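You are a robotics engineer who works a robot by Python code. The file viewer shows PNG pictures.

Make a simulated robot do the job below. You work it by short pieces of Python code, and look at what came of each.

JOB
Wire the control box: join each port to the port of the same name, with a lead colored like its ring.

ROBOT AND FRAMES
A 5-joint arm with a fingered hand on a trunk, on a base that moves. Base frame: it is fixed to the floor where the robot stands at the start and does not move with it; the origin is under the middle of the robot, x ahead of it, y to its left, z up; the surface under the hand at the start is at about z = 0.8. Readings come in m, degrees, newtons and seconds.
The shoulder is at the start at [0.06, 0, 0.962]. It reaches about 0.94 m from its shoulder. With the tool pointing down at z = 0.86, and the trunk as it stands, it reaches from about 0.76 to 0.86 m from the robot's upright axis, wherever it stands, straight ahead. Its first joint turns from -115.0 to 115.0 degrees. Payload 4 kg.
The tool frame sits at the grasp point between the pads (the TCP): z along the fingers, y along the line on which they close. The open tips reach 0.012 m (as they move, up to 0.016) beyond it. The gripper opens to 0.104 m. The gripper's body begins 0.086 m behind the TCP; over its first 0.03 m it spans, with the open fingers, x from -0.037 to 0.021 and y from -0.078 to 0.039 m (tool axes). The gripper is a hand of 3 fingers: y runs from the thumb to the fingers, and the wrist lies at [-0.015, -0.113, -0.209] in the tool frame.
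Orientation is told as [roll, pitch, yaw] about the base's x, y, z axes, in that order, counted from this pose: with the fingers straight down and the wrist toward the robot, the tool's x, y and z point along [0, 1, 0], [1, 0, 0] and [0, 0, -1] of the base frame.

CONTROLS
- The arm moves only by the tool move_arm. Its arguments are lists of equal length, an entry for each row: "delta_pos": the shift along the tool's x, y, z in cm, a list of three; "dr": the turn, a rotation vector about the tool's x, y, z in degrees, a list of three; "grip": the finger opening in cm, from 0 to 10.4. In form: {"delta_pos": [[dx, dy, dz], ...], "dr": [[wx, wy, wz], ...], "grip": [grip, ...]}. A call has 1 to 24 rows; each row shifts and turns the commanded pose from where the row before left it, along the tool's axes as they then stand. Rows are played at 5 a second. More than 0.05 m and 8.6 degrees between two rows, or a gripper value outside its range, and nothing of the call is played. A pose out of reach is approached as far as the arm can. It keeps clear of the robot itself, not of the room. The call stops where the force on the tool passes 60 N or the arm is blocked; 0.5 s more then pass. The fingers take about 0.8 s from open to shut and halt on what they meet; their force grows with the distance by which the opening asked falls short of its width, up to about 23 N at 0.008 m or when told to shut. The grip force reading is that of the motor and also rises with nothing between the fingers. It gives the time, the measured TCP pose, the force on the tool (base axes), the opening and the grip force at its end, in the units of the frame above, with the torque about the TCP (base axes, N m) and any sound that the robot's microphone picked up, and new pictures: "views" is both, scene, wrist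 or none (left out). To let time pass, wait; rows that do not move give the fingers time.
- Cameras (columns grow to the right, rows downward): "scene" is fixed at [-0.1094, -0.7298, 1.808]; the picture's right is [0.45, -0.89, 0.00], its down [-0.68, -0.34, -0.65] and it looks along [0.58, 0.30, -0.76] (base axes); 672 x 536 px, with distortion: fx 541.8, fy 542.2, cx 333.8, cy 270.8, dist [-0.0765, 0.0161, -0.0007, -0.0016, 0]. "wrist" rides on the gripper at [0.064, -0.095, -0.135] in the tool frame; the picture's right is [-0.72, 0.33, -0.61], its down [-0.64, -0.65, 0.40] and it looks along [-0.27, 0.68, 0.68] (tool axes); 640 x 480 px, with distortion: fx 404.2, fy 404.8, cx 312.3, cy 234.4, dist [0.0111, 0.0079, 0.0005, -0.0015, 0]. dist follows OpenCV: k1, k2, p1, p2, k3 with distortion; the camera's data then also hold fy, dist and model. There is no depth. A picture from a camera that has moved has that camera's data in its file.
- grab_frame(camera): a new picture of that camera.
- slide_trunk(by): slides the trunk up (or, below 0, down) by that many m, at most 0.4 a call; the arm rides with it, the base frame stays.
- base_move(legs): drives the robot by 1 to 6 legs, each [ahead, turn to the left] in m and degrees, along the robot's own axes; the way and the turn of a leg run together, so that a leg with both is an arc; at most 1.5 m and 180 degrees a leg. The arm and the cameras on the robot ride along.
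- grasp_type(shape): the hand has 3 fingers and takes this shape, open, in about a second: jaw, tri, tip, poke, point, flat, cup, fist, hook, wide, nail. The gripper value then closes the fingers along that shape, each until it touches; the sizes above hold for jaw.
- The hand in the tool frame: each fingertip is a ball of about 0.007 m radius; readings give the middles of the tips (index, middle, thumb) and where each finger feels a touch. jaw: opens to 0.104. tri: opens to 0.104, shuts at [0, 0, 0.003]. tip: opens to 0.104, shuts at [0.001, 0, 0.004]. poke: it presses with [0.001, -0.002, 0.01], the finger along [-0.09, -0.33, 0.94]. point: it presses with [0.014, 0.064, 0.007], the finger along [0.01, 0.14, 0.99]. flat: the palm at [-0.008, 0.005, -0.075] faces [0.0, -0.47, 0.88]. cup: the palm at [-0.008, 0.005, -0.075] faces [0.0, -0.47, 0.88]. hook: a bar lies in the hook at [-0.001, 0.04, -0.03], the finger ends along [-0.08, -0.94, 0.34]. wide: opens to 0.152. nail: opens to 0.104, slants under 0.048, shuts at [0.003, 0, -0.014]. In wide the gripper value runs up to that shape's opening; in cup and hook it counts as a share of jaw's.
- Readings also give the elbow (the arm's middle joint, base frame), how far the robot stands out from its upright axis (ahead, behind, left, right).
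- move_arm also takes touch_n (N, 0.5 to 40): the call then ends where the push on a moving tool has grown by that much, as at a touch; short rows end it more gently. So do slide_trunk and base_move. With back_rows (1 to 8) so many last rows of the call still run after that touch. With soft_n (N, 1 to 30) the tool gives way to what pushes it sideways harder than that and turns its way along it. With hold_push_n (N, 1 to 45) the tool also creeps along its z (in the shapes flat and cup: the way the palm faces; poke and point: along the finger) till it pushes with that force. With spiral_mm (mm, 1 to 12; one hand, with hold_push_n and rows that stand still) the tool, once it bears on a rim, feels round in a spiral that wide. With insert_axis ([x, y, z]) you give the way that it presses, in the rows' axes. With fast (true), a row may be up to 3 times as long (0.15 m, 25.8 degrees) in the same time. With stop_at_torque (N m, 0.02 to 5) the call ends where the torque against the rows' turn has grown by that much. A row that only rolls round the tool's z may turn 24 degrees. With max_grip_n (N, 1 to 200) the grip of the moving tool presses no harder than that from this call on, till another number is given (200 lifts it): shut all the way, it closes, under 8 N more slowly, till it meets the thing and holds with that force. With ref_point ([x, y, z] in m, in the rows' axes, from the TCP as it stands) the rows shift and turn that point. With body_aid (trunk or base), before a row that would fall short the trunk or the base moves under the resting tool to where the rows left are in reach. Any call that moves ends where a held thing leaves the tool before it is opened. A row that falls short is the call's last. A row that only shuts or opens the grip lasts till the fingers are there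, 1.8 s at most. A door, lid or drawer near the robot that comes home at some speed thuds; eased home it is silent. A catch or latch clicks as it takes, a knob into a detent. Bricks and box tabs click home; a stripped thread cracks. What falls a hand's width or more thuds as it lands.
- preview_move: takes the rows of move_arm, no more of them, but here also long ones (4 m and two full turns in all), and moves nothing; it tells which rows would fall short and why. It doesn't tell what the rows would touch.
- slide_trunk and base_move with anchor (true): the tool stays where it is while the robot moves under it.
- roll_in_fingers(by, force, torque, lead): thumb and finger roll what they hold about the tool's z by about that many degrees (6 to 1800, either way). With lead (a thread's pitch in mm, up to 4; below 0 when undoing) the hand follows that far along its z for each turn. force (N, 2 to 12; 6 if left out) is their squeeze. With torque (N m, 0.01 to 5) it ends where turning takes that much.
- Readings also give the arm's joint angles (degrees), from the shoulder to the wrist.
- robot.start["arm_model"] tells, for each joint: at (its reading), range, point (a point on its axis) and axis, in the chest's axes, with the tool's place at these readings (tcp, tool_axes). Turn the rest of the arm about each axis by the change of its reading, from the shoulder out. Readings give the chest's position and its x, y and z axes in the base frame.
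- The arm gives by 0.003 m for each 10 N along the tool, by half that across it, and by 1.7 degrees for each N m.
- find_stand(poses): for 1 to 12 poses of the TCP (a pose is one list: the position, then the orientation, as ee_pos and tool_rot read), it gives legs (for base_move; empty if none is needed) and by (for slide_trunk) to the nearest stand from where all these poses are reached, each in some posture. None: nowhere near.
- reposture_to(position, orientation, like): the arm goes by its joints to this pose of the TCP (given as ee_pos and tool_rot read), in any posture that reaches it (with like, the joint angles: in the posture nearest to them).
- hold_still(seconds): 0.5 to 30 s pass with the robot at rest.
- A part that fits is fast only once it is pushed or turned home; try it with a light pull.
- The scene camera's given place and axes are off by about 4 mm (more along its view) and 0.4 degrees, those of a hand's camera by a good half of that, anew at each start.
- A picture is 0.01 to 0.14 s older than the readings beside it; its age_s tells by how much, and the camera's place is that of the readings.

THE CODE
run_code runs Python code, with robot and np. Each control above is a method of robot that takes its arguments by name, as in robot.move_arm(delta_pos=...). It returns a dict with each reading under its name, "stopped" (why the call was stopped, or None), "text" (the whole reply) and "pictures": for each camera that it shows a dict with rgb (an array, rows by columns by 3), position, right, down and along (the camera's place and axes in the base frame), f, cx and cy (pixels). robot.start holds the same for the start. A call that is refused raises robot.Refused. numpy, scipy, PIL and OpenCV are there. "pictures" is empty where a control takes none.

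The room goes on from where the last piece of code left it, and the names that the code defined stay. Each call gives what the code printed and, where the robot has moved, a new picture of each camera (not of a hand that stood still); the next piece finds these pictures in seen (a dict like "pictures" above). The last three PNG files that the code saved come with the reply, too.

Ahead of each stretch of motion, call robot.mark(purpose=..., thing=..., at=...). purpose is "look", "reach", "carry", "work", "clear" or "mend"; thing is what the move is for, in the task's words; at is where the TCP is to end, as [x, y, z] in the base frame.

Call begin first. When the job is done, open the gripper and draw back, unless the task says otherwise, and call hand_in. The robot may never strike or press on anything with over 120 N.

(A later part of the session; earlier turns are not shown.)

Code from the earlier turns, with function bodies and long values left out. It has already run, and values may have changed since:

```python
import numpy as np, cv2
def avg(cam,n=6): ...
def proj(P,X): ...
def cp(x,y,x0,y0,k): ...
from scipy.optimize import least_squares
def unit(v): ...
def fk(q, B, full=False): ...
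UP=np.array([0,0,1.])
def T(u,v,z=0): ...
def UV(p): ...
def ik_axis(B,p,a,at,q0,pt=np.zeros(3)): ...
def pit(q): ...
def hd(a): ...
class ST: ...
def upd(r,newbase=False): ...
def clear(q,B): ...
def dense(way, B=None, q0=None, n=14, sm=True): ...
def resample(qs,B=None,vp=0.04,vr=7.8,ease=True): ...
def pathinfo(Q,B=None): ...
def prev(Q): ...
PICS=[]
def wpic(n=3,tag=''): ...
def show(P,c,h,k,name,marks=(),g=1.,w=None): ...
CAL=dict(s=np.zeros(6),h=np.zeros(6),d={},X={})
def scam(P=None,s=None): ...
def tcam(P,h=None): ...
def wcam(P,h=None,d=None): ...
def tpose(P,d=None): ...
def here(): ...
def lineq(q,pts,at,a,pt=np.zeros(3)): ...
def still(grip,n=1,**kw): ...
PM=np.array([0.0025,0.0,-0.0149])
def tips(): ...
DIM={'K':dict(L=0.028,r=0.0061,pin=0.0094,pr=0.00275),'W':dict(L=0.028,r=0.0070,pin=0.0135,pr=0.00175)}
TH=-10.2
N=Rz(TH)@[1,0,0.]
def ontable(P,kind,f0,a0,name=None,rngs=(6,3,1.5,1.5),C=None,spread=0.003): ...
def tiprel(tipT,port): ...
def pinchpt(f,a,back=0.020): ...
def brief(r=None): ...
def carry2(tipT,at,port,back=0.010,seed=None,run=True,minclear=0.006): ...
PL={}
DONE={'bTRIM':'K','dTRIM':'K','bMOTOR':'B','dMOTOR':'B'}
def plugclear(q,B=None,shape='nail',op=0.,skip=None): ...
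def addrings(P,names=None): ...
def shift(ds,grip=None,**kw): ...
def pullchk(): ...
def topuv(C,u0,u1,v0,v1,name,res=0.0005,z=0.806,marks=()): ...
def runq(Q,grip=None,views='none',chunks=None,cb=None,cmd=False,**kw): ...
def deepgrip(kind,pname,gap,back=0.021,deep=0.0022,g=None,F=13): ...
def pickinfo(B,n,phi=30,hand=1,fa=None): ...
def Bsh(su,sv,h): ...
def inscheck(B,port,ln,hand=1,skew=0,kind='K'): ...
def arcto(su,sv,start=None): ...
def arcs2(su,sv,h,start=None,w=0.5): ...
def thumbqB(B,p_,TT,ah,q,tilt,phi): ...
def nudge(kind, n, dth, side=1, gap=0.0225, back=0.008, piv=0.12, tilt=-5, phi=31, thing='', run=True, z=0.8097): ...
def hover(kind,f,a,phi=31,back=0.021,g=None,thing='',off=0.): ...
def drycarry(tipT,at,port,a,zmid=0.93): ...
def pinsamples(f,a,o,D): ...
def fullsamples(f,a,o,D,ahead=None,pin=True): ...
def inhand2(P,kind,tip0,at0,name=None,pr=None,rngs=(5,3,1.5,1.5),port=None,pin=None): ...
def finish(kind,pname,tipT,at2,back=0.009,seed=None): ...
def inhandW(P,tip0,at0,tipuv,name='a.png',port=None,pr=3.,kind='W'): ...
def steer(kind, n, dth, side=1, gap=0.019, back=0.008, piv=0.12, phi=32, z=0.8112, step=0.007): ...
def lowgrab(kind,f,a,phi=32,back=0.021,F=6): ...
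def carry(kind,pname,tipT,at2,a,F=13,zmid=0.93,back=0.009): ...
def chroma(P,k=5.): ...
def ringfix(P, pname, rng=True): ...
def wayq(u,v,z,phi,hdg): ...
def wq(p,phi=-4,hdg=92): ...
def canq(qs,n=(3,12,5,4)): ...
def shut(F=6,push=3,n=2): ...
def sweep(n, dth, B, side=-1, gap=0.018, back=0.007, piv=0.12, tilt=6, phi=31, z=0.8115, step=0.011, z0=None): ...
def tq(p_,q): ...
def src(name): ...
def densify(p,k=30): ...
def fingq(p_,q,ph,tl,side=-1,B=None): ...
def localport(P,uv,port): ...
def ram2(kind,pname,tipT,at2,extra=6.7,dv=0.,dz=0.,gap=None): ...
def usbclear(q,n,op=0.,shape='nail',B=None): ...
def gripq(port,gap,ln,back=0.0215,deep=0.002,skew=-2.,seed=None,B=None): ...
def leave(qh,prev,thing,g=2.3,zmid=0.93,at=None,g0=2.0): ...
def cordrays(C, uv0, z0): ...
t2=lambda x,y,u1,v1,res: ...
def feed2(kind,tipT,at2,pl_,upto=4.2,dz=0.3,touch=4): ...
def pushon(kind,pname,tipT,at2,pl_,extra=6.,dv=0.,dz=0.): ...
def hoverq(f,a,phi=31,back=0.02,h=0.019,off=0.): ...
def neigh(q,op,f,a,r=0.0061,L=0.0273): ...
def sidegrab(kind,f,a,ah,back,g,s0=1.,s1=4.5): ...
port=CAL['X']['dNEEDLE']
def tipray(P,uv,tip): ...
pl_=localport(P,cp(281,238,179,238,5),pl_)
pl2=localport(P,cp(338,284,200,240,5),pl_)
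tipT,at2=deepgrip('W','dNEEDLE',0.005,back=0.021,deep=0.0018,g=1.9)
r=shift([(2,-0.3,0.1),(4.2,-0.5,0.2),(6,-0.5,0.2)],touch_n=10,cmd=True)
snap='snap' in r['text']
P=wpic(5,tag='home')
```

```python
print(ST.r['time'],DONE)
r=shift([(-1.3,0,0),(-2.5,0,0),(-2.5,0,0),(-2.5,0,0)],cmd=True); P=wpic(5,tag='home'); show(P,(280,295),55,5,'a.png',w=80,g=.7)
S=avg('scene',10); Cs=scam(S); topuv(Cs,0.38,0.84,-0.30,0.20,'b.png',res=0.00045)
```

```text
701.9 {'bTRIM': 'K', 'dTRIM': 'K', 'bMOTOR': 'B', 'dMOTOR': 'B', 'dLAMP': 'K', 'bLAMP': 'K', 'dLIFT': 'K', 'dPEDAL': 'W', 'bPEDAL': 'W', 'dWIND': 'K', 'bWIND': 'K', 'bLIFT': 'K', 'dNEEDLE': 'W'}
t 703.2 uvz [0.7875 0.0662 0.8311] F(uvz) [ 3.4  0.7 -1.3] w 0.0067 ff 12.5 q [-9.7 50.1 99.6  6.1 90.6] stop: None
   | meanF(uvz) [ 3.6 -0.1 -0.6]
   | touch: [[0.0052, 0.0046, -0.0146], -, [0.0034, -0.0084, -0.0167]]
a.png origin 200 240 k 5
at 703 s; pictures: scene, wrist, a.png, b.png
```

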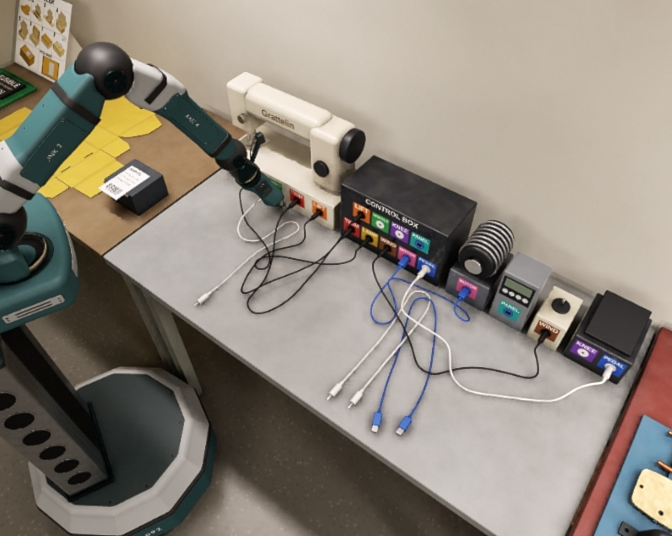

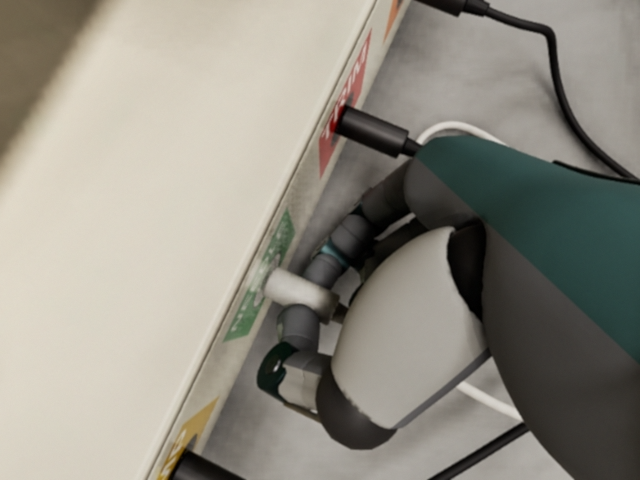

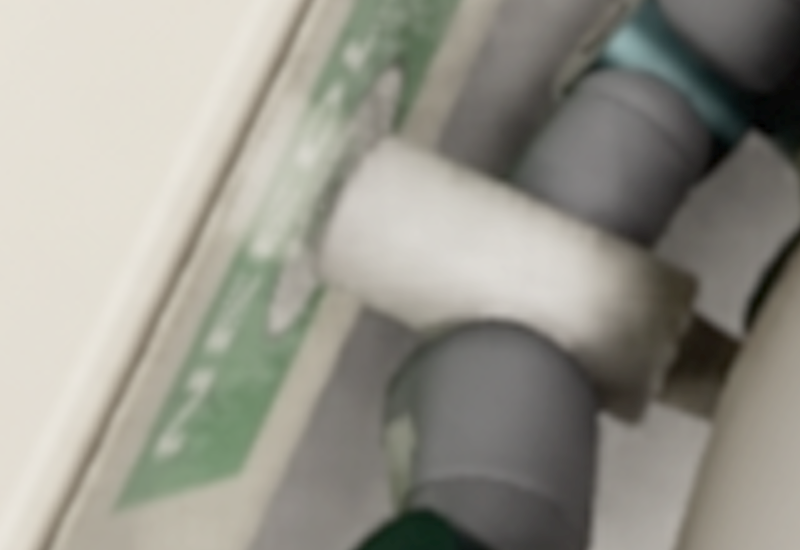

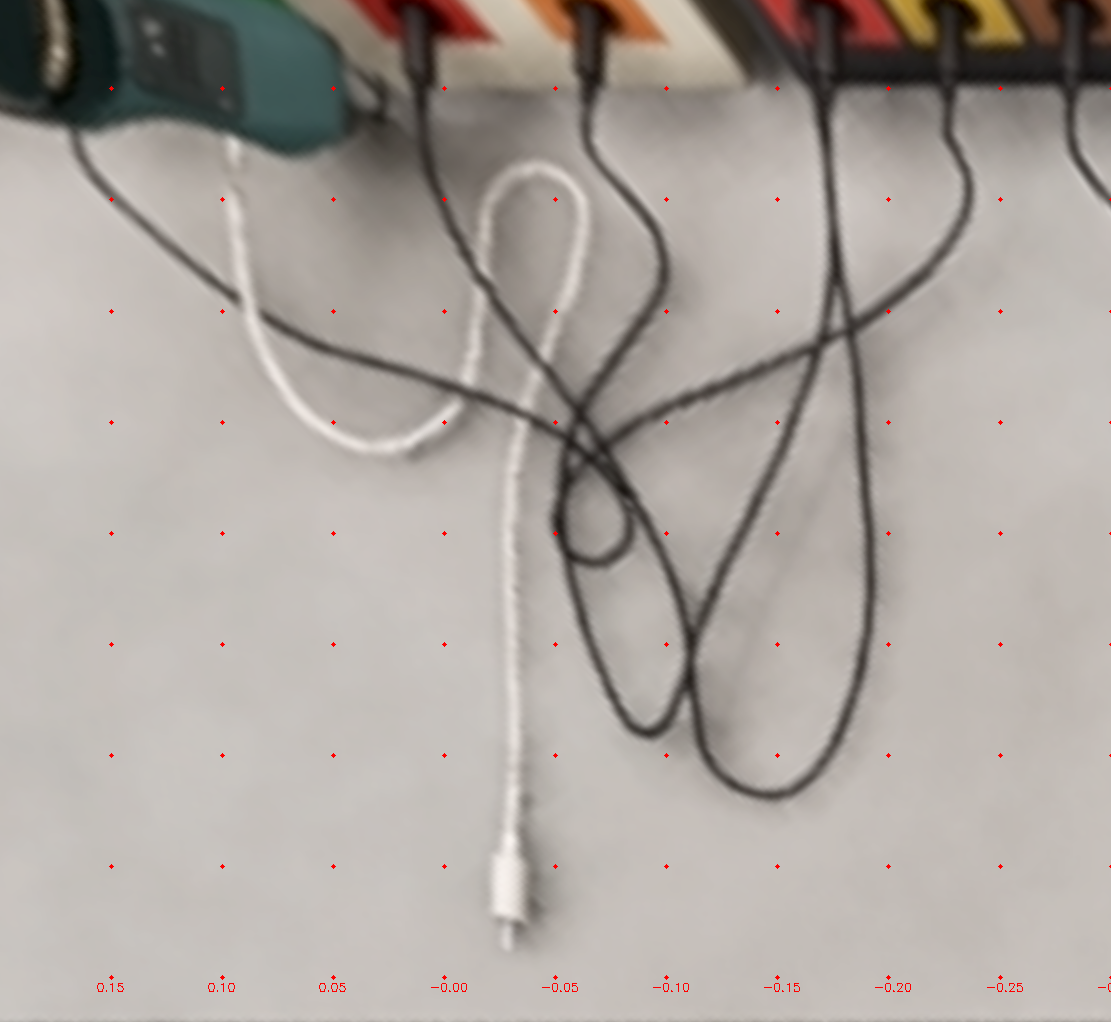

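```python
PL['W1b']=ontable(None,'W',*PL['W1b'],C=Cs,rngs=(2,1.5,1,1),spread=0.001); qh,ah,q_=hoverq(*PL['W1b'],back=0.0198)
P=leave(qh,"white plug in the machine's NEEDLE port","the white lead's other plug",g=2.3,g0=1.8)
f,a=ontable(chroma(P,3),'W',*PL['W1b'],name='b.png',rngs=(5,3,1.5,1.5),spread=0.002); print(UV(f),(hd(a)-TH)%360)
```

```text
ontable front [ 0.4153 -0.104   0.807 ] moved [0.3 0.7] hd 167.6 pitch -1.4 good ['44/44', '15/15', '4/4'] score 54.6
skew 24.5 e 0.0 [  10.   61.   95.   73. -137.]
rows 31 min clear 0.036 part 6 row 30 qmin [  -8.   34.   96.    7. -137.] qmax [ 10.  59. 111.  77.  88.]
t 711.2 uvz [ 0.4403 -0.0311  0.8142] F(uvz) [0.1 0.  0.3] w 0.0222 ff 0.1 q [  10.2   58.6   96.3   74.7 -137.2] stop: None
ontable front [ 0.4147 -0.1036  0.8071] moved [-0.6  0.4] hd 169.1 pitch 0.6 good ['29/44', '15/15', '2/4'] score 42.1
b.png origin [204 256] k 5
[ 0.4264 -0.0285  0.8071] 179.26287792505798
at 711 s; pictures: scene, wrist, b.png
```

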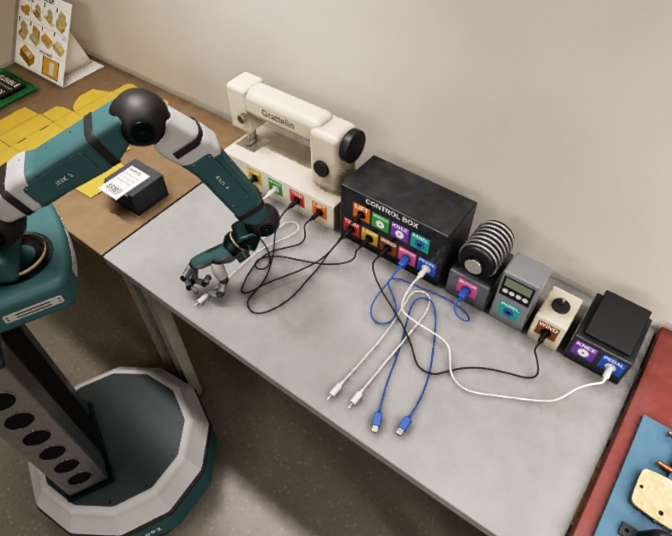

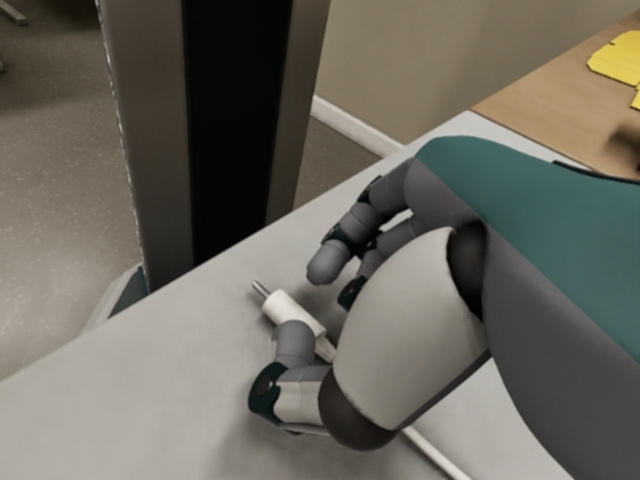

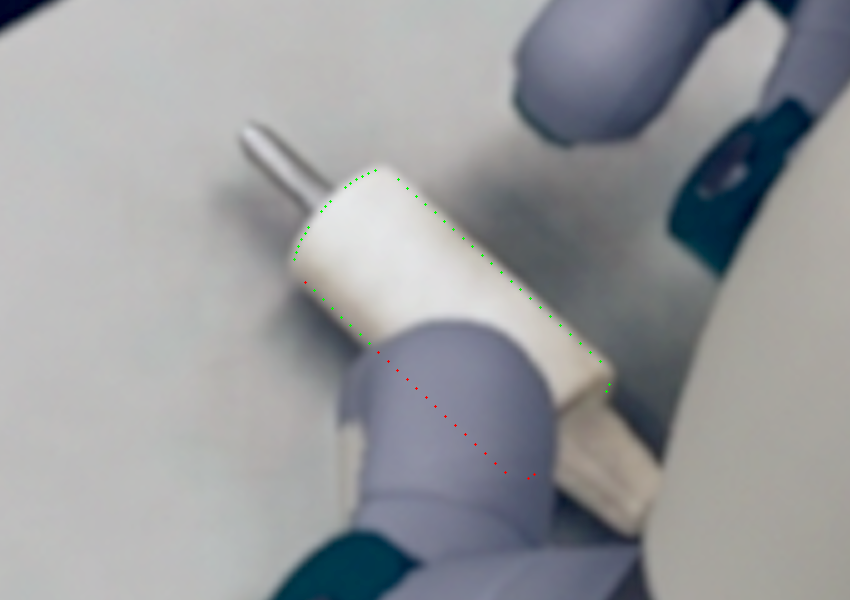

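```python
code='''
def shut(F=6,push=3,n=2):
    p,R=here(); dn=(R.T@-UP).tolist()
    for k in range(3):
        r=upd(robot.move_arm(delta_pos=[[0,0,0]]*n,dr=[[0,0,0]]*n,grip=[0]*n,max_grip_n=F,hold_push_n=push,insert_axis=dn)); ST.grip=0; brief()
        if r['finger_force']>0.8*F and (r['gripper_width']<0.0102 or ST.r['shape']!='nail'): break
    print(tips()[[0,2]].round(4).tolist())
'''
open('lib34.py','a').write(code); exec(code)
PL['W1b']=(f,a); robot.mark(purpose="reach",thing="the white lead's other plug",at=pinchpt(f,a).tolist())
tipT,at2=sidegrab('W',f,a,ah,0.0198,2.3,s0=0,s1=0.5)
if tipT is not None:
    P=PICS[-1]; p,R=tpose(P); f,a=ontable(chroma(P,3),'W',p+R@(tipT-at2*DIM['W']['pin']),unit(R@at2*[1,1,0]),name='b.png',rngs=(4,2.5,1.5,1.2),spread=0.0015)
    tt=R.T@(f+a*DIM['W']['pin']-p); aa=R.T@a; print('table-based tip',tt.round(4),'lean %.1f skew %.1f'%(np.degrees(np.arctan2(aa[2],aa[0])),np.degrees(np.arcsin(aa[1]))))
    t1,a1=inhand2(chroma(P,3),'W',tt,aa,pin=False,rngs=(3,2,1.5,1.2))
```

```text
t 713.6 uvz [ 0.4391 -0.0292  0.7952] F(uvz) [-0.2 -0.4  2. ] w 0.0223 ff 0.0 q [   9.9   61.1   95.4   73.  -136.9] stop: stopped in row 10: the force on the tool changed by as much as was asked
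   | touch: [-, -, [-0.0015, -0.0206, -0.0071]]
tips-pc mm [[2.4, -20.7, 0.6], [1.1, 17.6, -0.3]]
t 715.9 uvz [ 0.4397 -0.0294  0.7948] F(uvz) [-0.3  0.   3. ] w 0.0091 ff 6.0 q [  10.    61.3   95.2   73.  -137. ] stop: None
   | meanF(uvz) [ 0.7 -0.1  2.8]
   | touch: [[0.0046, 0.0061, -0.0109], -, [0.0011, -0.0086, -0.014]]
[[0.4281, -0.096, 0.8093], [0.4365, -0.1188, 0.8093]]
inhand lean 29.8 skew 5.5 sd [1.  0.6] ahead 18.4 off [-0.4 -1.1  0.9] tip [0.031  0.0011 0.002 ] good ['22/24', '15/15', '2/4', '15/24'] score 43.6
a.png origin [176 225] k 5
ontable front [ 0.4137 -0.1106  0.8071] moved [-0.3  1.2] hd -174.1 pitch -0.2 good ['31/44', '15/15', '2/4'] score 42.3
b.png origin [204 236] k 5
table-based tip [0.0299 0.0027 0.0039] lean 31.6 skew 7.1
inhand lean 31.2 skew 6.7 sd [1.1 0.8] ahead 18.5 off [-0.9 -0.6  1.6] tip [0.0302 0.0022 0.0034] good ['23/24', '15/15', '2/4'] score 34.4
at 716 s; pictures: scene, wrist, a.png, b.png
```

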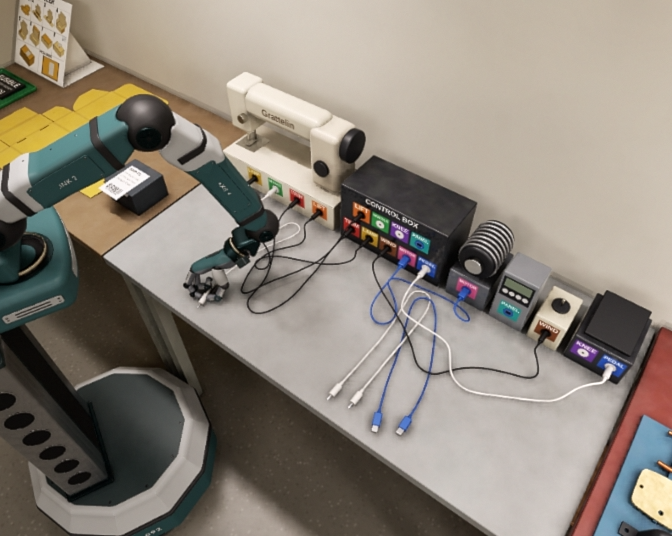

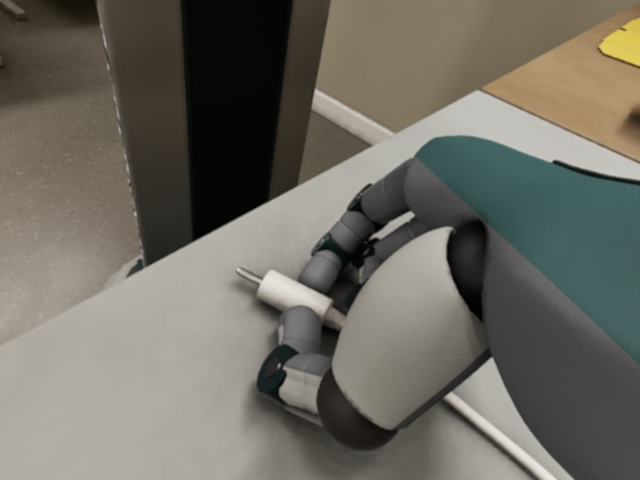

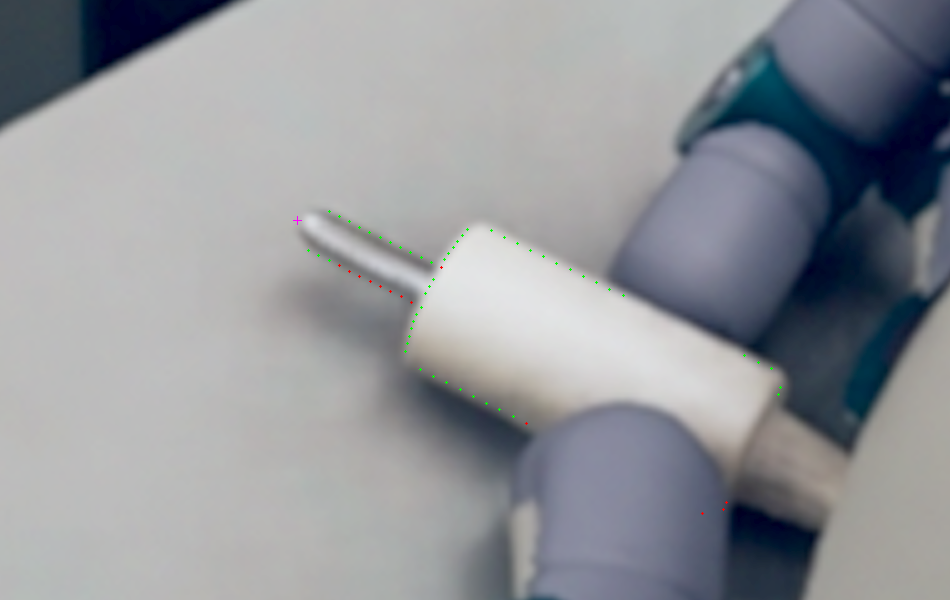

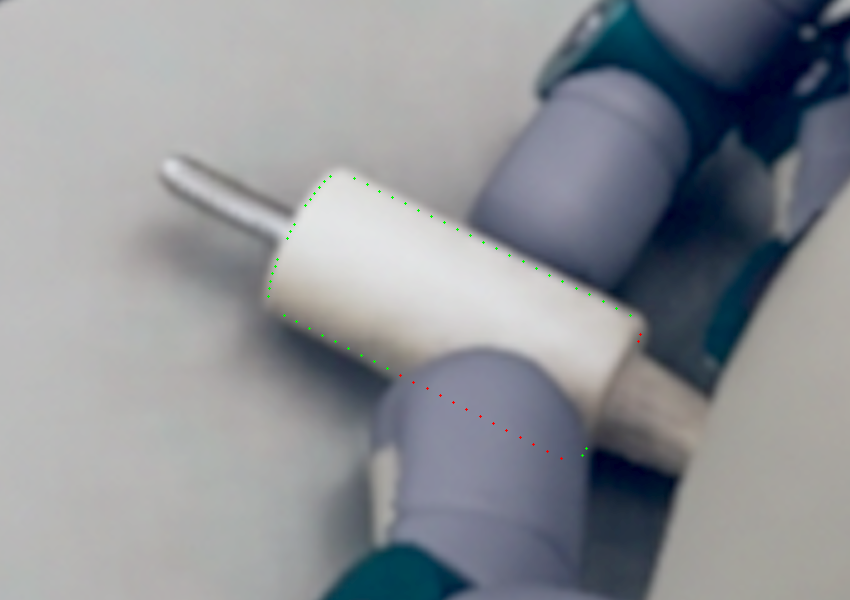

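```python
tipT,at2=tt,aa; port=CAL['X']['bNEEDLE']; p,R=here(); pm=p+R@PM
Ql=lineq(ST.q,[pm+UP*h+ah*d for h,d in ((0.004,0),(0.011,0.001),(0.02,0.004))],R.T@ah,ah,PM); q=Ql[-1]; p1=fk(q,ST.B)[0]
qp,e=ik_axis(ST.B,port-N*0.012,N,at2,[16,61,64,22,65],tipT); pp=fk(qp,ST.B)[0]
way=[(p1+T(-0.015,-0.03,0.05),pit(q)-3,q[4]+3),(T(0.42,-0.22,0.92),200,-105),(T(0.55,-0.31,0.955),180,-20),(pp-N*0.07+UP*0.035,pit(qp),qp[4]-12),(pp,pit(qp),qp[4])]
Q=np.r_[Ql,resample(dense(way,q0=q),vp=0.032)]; pathinfo(Q[3:]); prev(Q)
robot.mark(purpose="carry",thing="white lead's other plug to the box's NEEDLE port",at=pp.tolist())
r=runq(Q[:22],max_grip_n=7.5); brief(); P=wpic(4,tag='carry'); t_,a_=inhand2(chroma(P,3),'W',tipT,at2,name='b.png',pin=False,rngs=(5,2.5,1.5,1.2))
```

```text
rows 31 min clear 0.046 part 6 row 30 qmin [  13.   45.   65.    4. -137.] qmax [30. 57. 98. 77. 55.]
every row is in reach
fingertips at the last pose, as now bent (base frame): [[0.526, -0.403, 0.955], [0.523, -0.417, 1.0], [0.513, -0.388, 0.968]]
t 720.9 uvz [ 0.546  -0.2896  0.9448] F(uvz) [ 0.3 -0.2  0.3] w 0.0067 ff 3.1 q [ 29.1  52.4  65.7  60.4 -25.7] stop: None
   | touch: [[0.0024, 0.0053, -0.0106], -, [0.0021, -0.0074, -0.0115]]
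inhand lean 26.5 skew 5.5 sd [2.4 1.8] ahead 18.5 off [-1.1  0.1  2.2] tip [0.0304 0.0018 0.0017] good ['6/24', '6/15', '2/4'] score 8.2
b.png origin [188 231] k 5
at 721 s; pictures: scene, wrist, b.png
```

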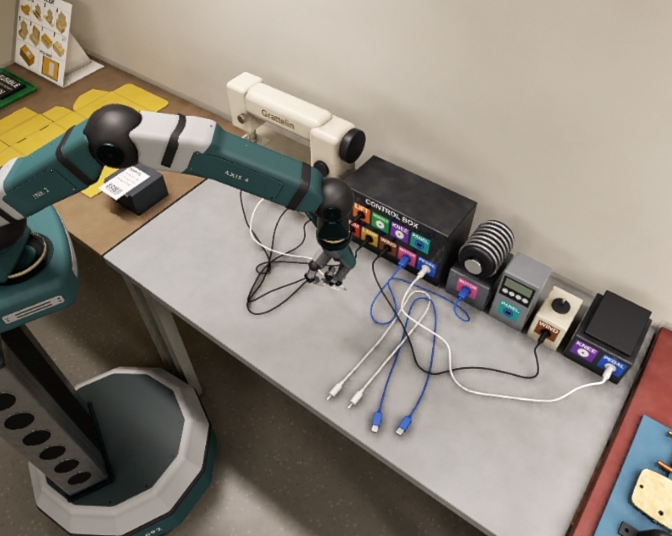

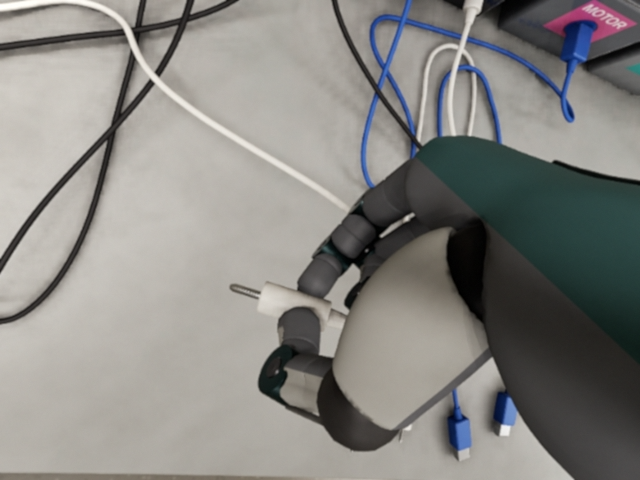

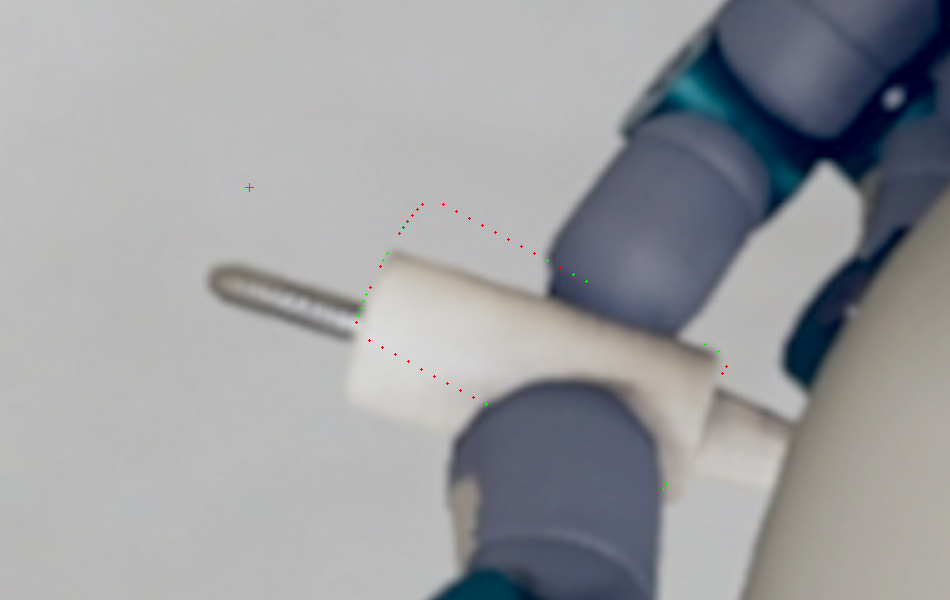

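```python
code='''
def refitW(P,uv,name='b.png',port=None,lns=(24,30,36,44),ahead=0.019):
    ft=np.array(P['r']['fingertips']); mid=(ft[0]+ft[2])/2; C=tcam(P); best=None; Pc=chroma(P,3)
    import io,contextlib
    for ln in lns:
        o=mid+np.array([-np.sin(np.radians(ln)),0,np.cos(np.radians(ln))])*0.0035; L=ahead+DIM['W']['pin']
        r=least_squares(lambda x:proj(C,o+unit([np.cos(np.radians(ln)),x[0],np.sin(np.radians(ln))])*x[1])[0]-uv,[0,L]); a0=unit([np.cos(np.radians(ln)),r.x[0],np.sin(np.radians(ln))])
        with contextlib.redirect_stdout(io.StringIO()): t,a=inhandW(Pc,o+a0*r.x[1],a0,uv,name=None)
        if best is None or ST.score>best[0]: best=(ST.score,t,a)
    return inhandW(Pc,best[1],best[2],uv,name=name,port=port)
'''
open('lib34.py','a').write(code); exec(code)
t_,a_=refitW(P,cp(210,279,188,231,5))
tipT,at2=t_,a_
if ST.score>15 and carry2(tipT,at2,port,back=0.008,seed=[16,61,64,22,65]):
    P=wpic(6,tag='pre'); addrings(P); t1,a1=inhand2(chroma(P,3),'W',tipT,at2,name='a.png',pin=False,port=port,rngs=(5,2.5,1.5,1.2))
    show(P,(230,285),40,10,'c.png',w=50,marks=proj(wcam(P),[port]),g=0.8)
```

```text
inhandW lean 27.9 skew -8.1 sd [1.  0.7] ahead 18.6 off [-2.1  0.   4. ] tip [ 0.029  -0.0059  0.0041] good ['17/24', '13/15', '3/4'] score 18.9 bias 0.11
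b.png origin [186 240] k 5
pre [17. 62. 59. 37. 71.] err 0.0 0.0 clear at home (np.float64(0.01271903793589825), 5) y [-0.14 -0.87 -0.47]
rows 13 min clear 0.039 part 5 row 12 qmin [ 17.  53.  59.  37. -21.] qmax [29. 62. 65. 59. 71.]
t 724.0 uvz [ 0.7658 -0.2725  0.9016] F(uvz) [-0.2  0.3 -0.5] w 0.0067 ff 3.1 q [17.4 61.2 60.  36.3 70.7] stop: None
   | touch: [[0.0008, 0.0033, -0.0105], -, [0.0021, -0.0079, -0.0113]]
rings [('bKNEE', [-0.3, -0.2], 0.75), ('bNEEDLE', [-0.4, -0.3], 0.78), ('bPANEL', [-1.0, 0.1], 0.38)]
inhand lean 31.4 skew -1.8 sd [0.7 0.5] ahead 17.8 off [-2.2 -0.5  3.5] tip [ 0.0284 -0.0035  0.0055] good ['17/24', '15/15', '4/4'] score 31.0
   tip-port [-8.3 -2.2 -0.4] axis off (v,z deg) [-4.  -5.7]
a.png origin [186 239] k 5
c.png origin 180 245 k 10
at 724 s; pictures: scene, wrist, b.png, a.png, c.png
```

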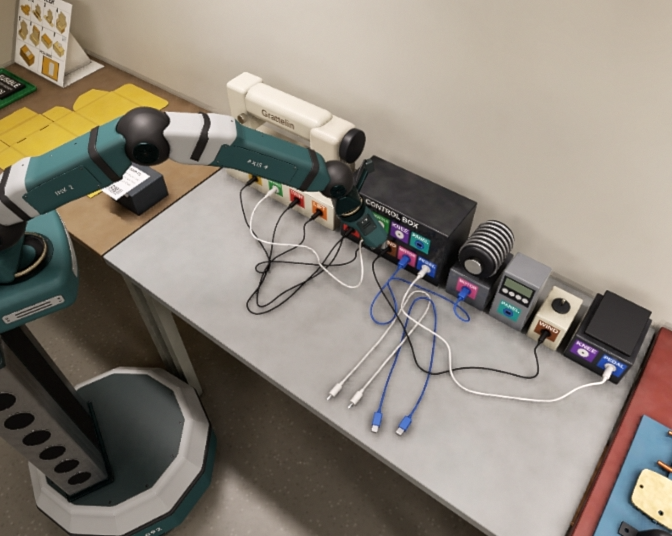

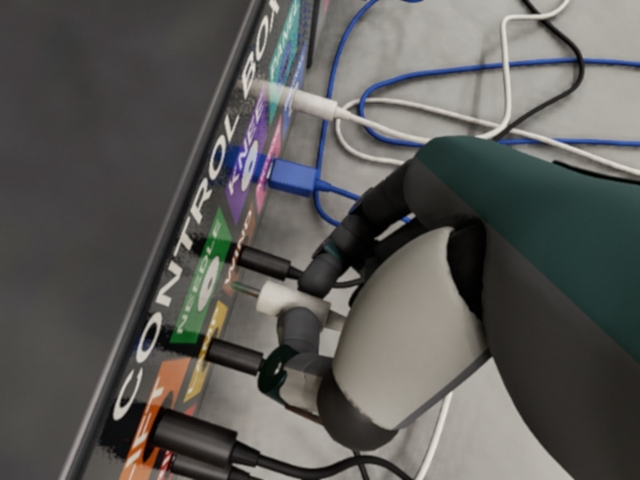

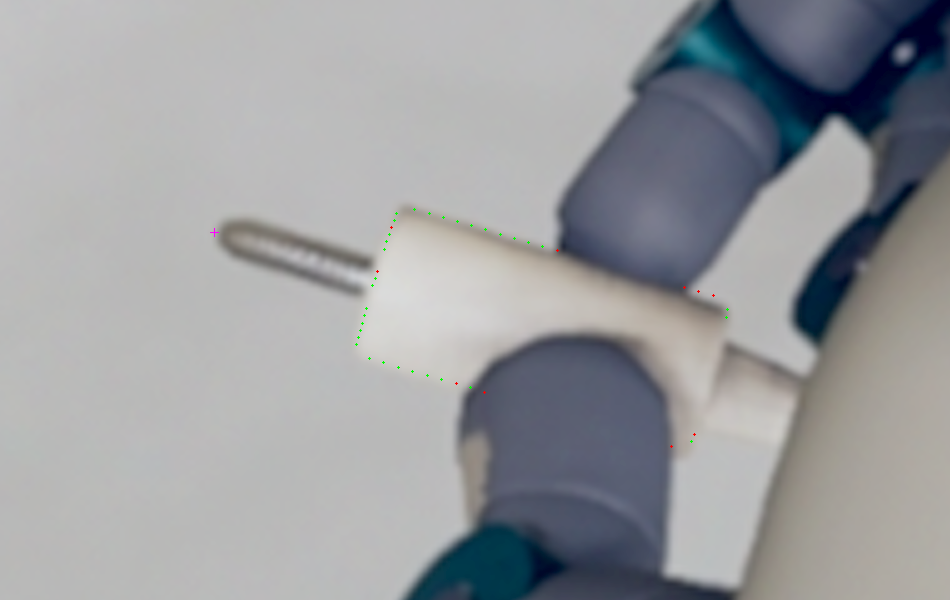

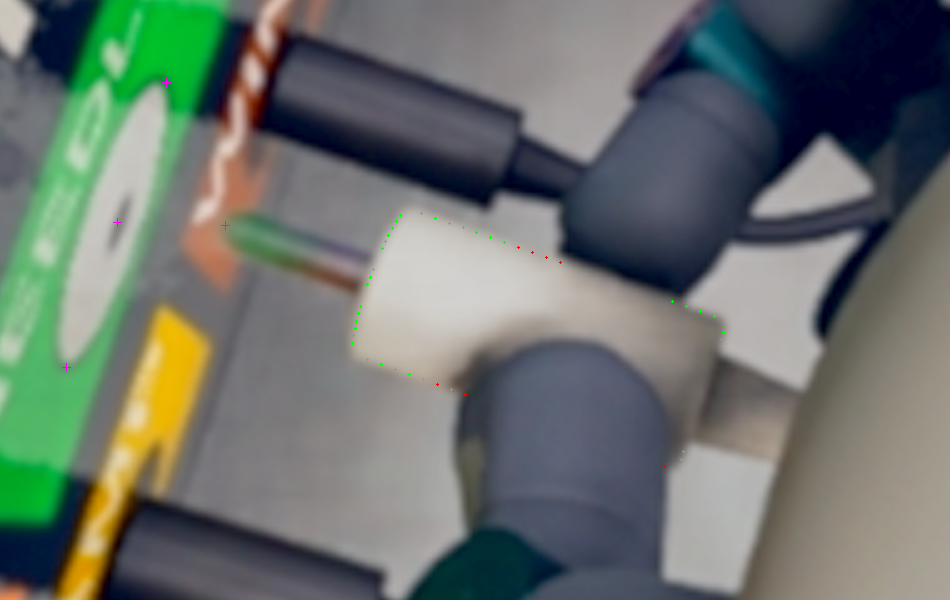

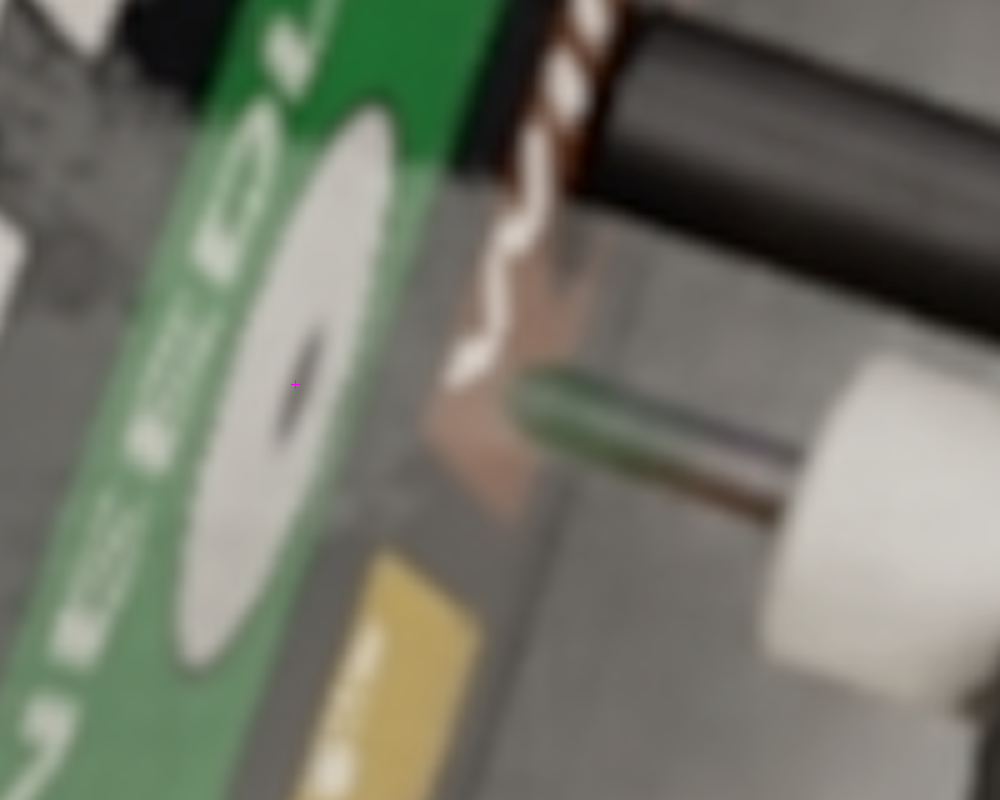

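```python
code='''
def feed3(tipT,at2,pl_,upto=6.,touch=3.5,dz=0.,dv=0.):
    p,R=here(); a0=R.T@N; t0=UV(p+R@tipT-pl_)*1000; ds=np.arange(upto,t0[0]+0.8,-1.7)[::-1]; ds=np.r_[t0[0]+0.4,ds]; q=ST.q; Q=[]
    for i,d in enumerate(ds):
        w=min(1,(i+1)/2.5); q,e=ik_axis(ST.B,pl_+T(d,t0[1]*(1-w)+dv*w,t0[2]*(1-w)+dz*w)/1000,N,unit(a0+(at2-a0)*w),q,tipT); Q.append(q)
    print('clear',np.round(clear(Q[-1],ST.B),3),plugclear(Q[-1]))
    r=runq(np.array(Q),touch_n=touch); brief(); return wpic(6,tag='fed')
'''
open('lib34.py','a').write(code); exec(code)
pl_=localport(P,cp(301,387,180,245,10),port); tipT=tipray(P,cp(511,395,180,245,10),t1); at2=unit(a1*0.8+at2*0.2); print(tiprel(tipT,pl_))
robot.mark(purpose="work",thing="white lead's plug into the box's NEEDLE port",at=(port-N*0.015).tolist())
P=feed3(tipT,at2,pl_,upto=6.,dz=0.3); t_,a_=inhand2(chroma(P,3),'W',t1,a1,name='a.png',pin=False,port=pl_,rngs=(4,2.5,1.5,1.2))
```

```text
local shift [-0.3  0.  -0.1]
[-8.1 -2.1 -0.4]
clear [0.03 5.  ] (np.float64(0.0176), 't1', 'face')
t 726.8 uvz [ 0.7795 -0.2728  0.9006] F(uvz) [-1.8  0.5  0.6] w 0.0069 ff 6.6 q [16.8 60.2 64.3 26.2 67.7] stop: stopped in row 9: the force on the tool changed by as much as was asked
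   | touch: [[0.0006, 0.0046, -0.0108], -, [0.0025, -0.0078, -0.01]]
inhand lean 24.7 skew -8.5 sd [1.1 0.7] ahead 17.3 off [-2.1 -0.   4.6] tip [ 0.0291 -0.0065  0.0023] good ['22/24', '13/15', '4/4'] score 29.8
   tip-port [4.6 1.2 4.5] axis off (v,z deg) [2.8 7.4]
a.png origin [187 241] k 5
at 727 s; pictures: scene, wrist, a.png
```

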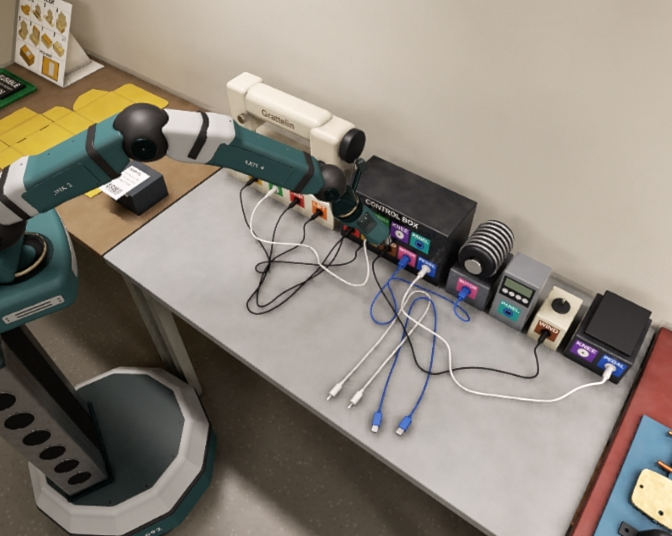

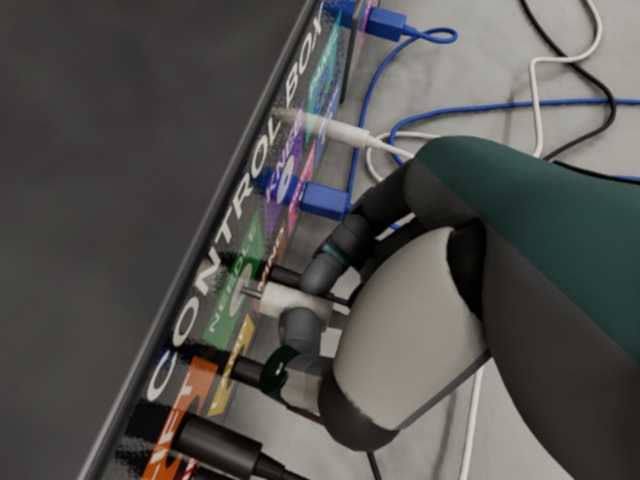

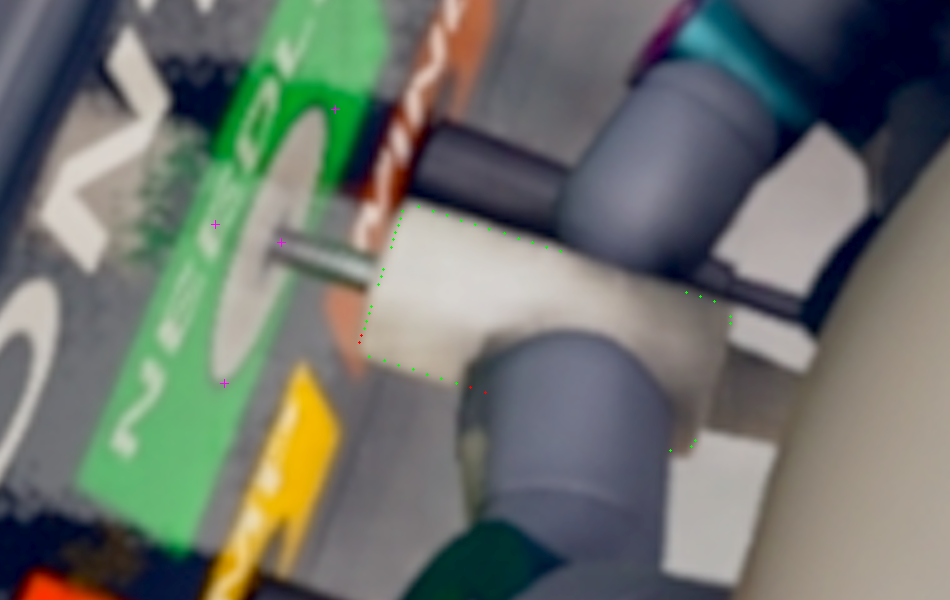

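```python
pl_=localport(P,cp(275,244,187,241,5),pl_); p,R=tpose(P); c=p+R@(t_-a_*0.031); e=UV(c-pl_)*1000; print('pinch point rel. hole',e.round(1))
tipT=R.T@(c+unit(pl_-c)*0.031-p); at2=R.T@unit(pl_-c); print(tiprel(tipT,pl_))
print(pushon('W','bNEEDLE',tipT,at2,pl_,extra=2.5,dv=float(np.clip(-e[1],-2,2))*0.8,dz=float(np.clip(-e[2],-2,2))*0.6))
```

```text
local shift [0.4 0.3 0. ]
pinch point rel. hole [-26.5  -0.6   0.4]
[ 4.4  0.1 -0.1]
t 728.4 uvz [ 0.7881 -0.2746  0.9001] F(uvz) [-8.9  0.6  0.3] w 0.006 ff 12.6 q [16.3 61.7 61.4 27.7 68.4] stop: None
   | touch: [[0.0016, 0.0038, -0.0083], -, [0.0024, -0.0087, -0.0105]]
a.png origin 200 240 k 5
False
at 728 s; pictures: scene, wrist, a.png
```

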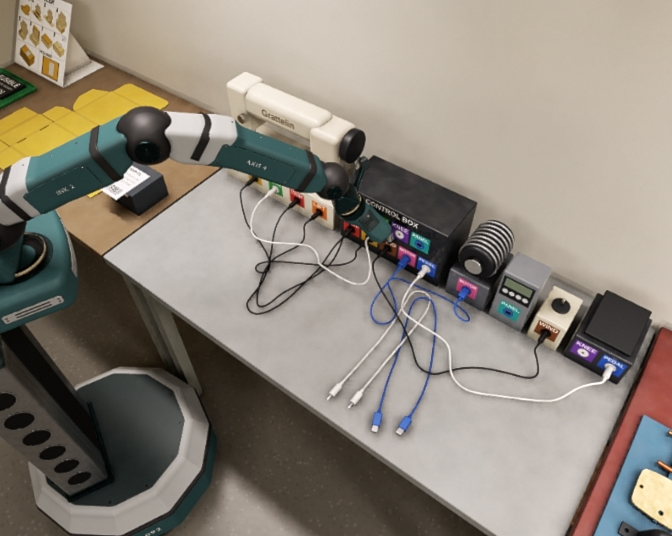

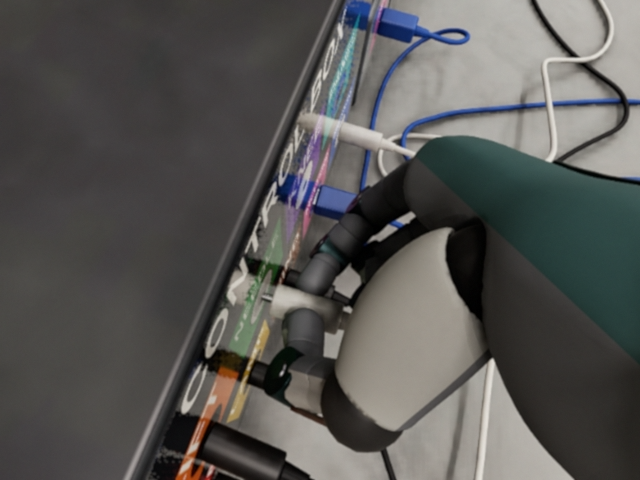

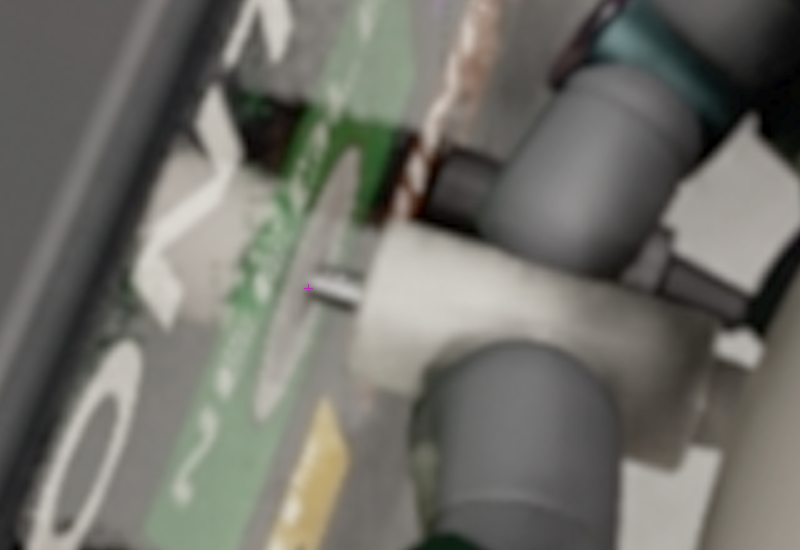

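```python
CAL['X']['bNEEDLE']=pl_
tipT,at2=deepgrip('W','bNEEDLE',0.0047,back=0.0215,deep=0.0016,g=1.9)
if tipT is not None and ST.r['finger_force']<11: still(0,2,max_grip_n=13); brief()
```

```text
regrip shift [-7.1  5.  -5.1]
t 730.9 uvz [ 0.7818 -0.268   0.8971] F(uvz) [-0.5 -1.3  1.6] w 0.0194 ff 0.1 q [16.4 60.3 64.9 25.6 68.1] stop: None
   | touch: [-, [-0.0117, 0.0014, -0.0239], -]
err [-0.6  1.1  1.5]
t 732.3 uvz [ 0.7811 -0.2691  0.8959] F(uvz) [-1.5 -2.  -0.3] w 0.0095 ff 13.4 q [16.4 60.3 64.8 25.6 68.2] stop: None
   | meanF(uvz) [-0.5 -1.4  1. ]
   | touch: [[0.0041, 0.0057, -0.0146], -, [0.0037, -0.0064, -0.016]]
inhand lean 20.0 skew -8.1 sd [0.5 0.4] ahead 21.0 off [ 0.4  0.1 -1.1] tip [ 0.036  -0.0056 -0.0037] good ['25/26', '13/15', '2/4'] score 29.5
   tip-port [7.7 0.7 7.6] axis off (v,z deg) [ 0.6 11.6]
b.png origin [181 226] k 5
at 732 s; pictures: scene, wrist, b.png
```

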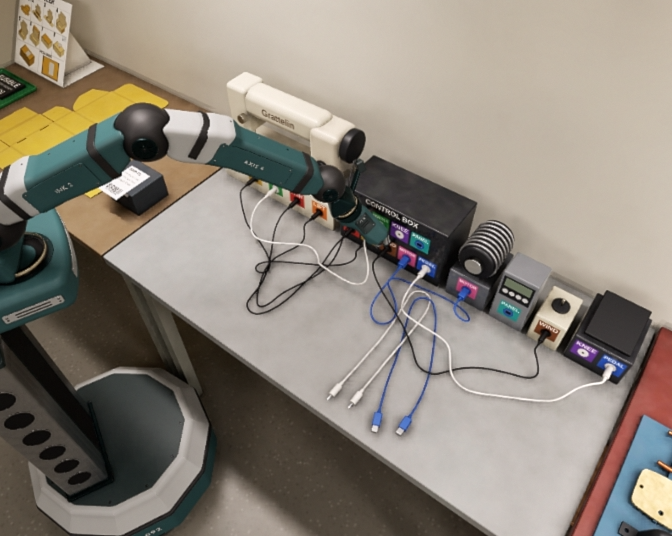

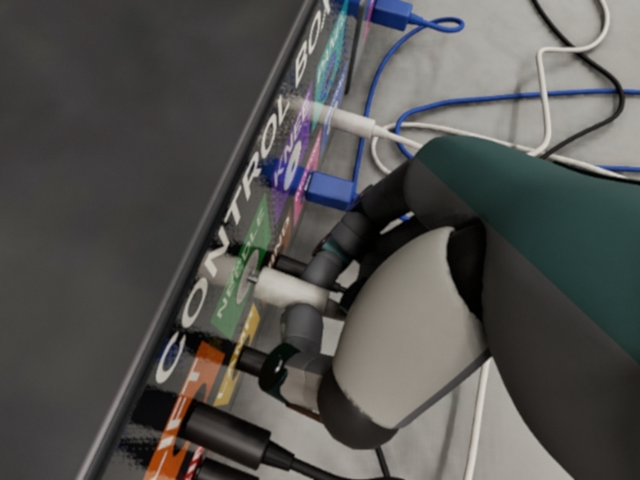

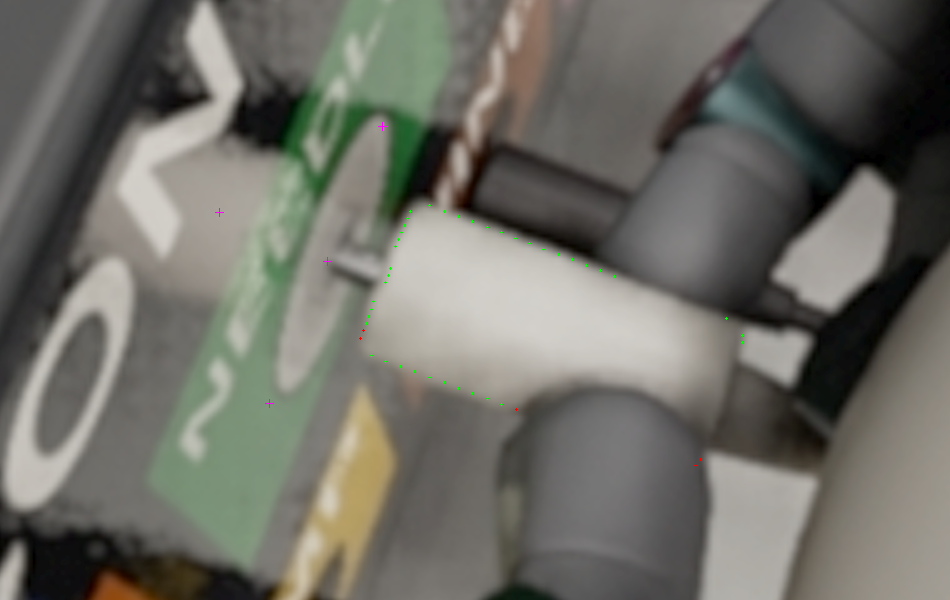

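```python
code='''
def pullchk():
    F=max(0,-UV(ST.r['force'])[0]); d=F*0.5+2.4; r=shift([(-d*.4,0,0),(-d*.75,0,0),(-d,0,0),(-d,0,0),(-d,0,0)])
    if UV(r['force'])[0]<1.8: r=shift([(-1.2,0,0),(-2.2,0,0),(-2.2,0,0),(-2.2,0,0)],cmd=True)
    return r
'''
open('lib34.py','a').write(code); exec(code)
print(ram2('W','bNEEDLE',tipT,at2,dv=-0.7,dz=0.3,gap=4.4,extra=7.6))
```

```text
t 734.1 uvz [ 0.7887 -0.2704  0.8972] F(uvz) [-13.2   0.5   0.7] w 0.0089 ff 12.8 q [16.  61.9 61.7 27.3 68.9] stop: None
   | touch: [[0.0028, 0.0064, -0.0146], -, [0.0022, -0.0075, -0.0158]]
   | heard: snap
t 735.2 uvz [ 0.7855 -0.27    0.8957] F(uvz) [ 2.9 -1.2 -1.1] w 0.0081 ff 12.6 q [16.3 60.9 63.4 26.5 68.4] stop: None
   | meanF(uvz) [ 3.1 -1.8 -1.1]
   | touch: [[0.0035, 0.0059, -0.0154], -, [0.0027, -0.0075, -0.0164]]
a.png origin 200 240 k 5
True
at 735 s; pictures: scene, wrist, a.png
```

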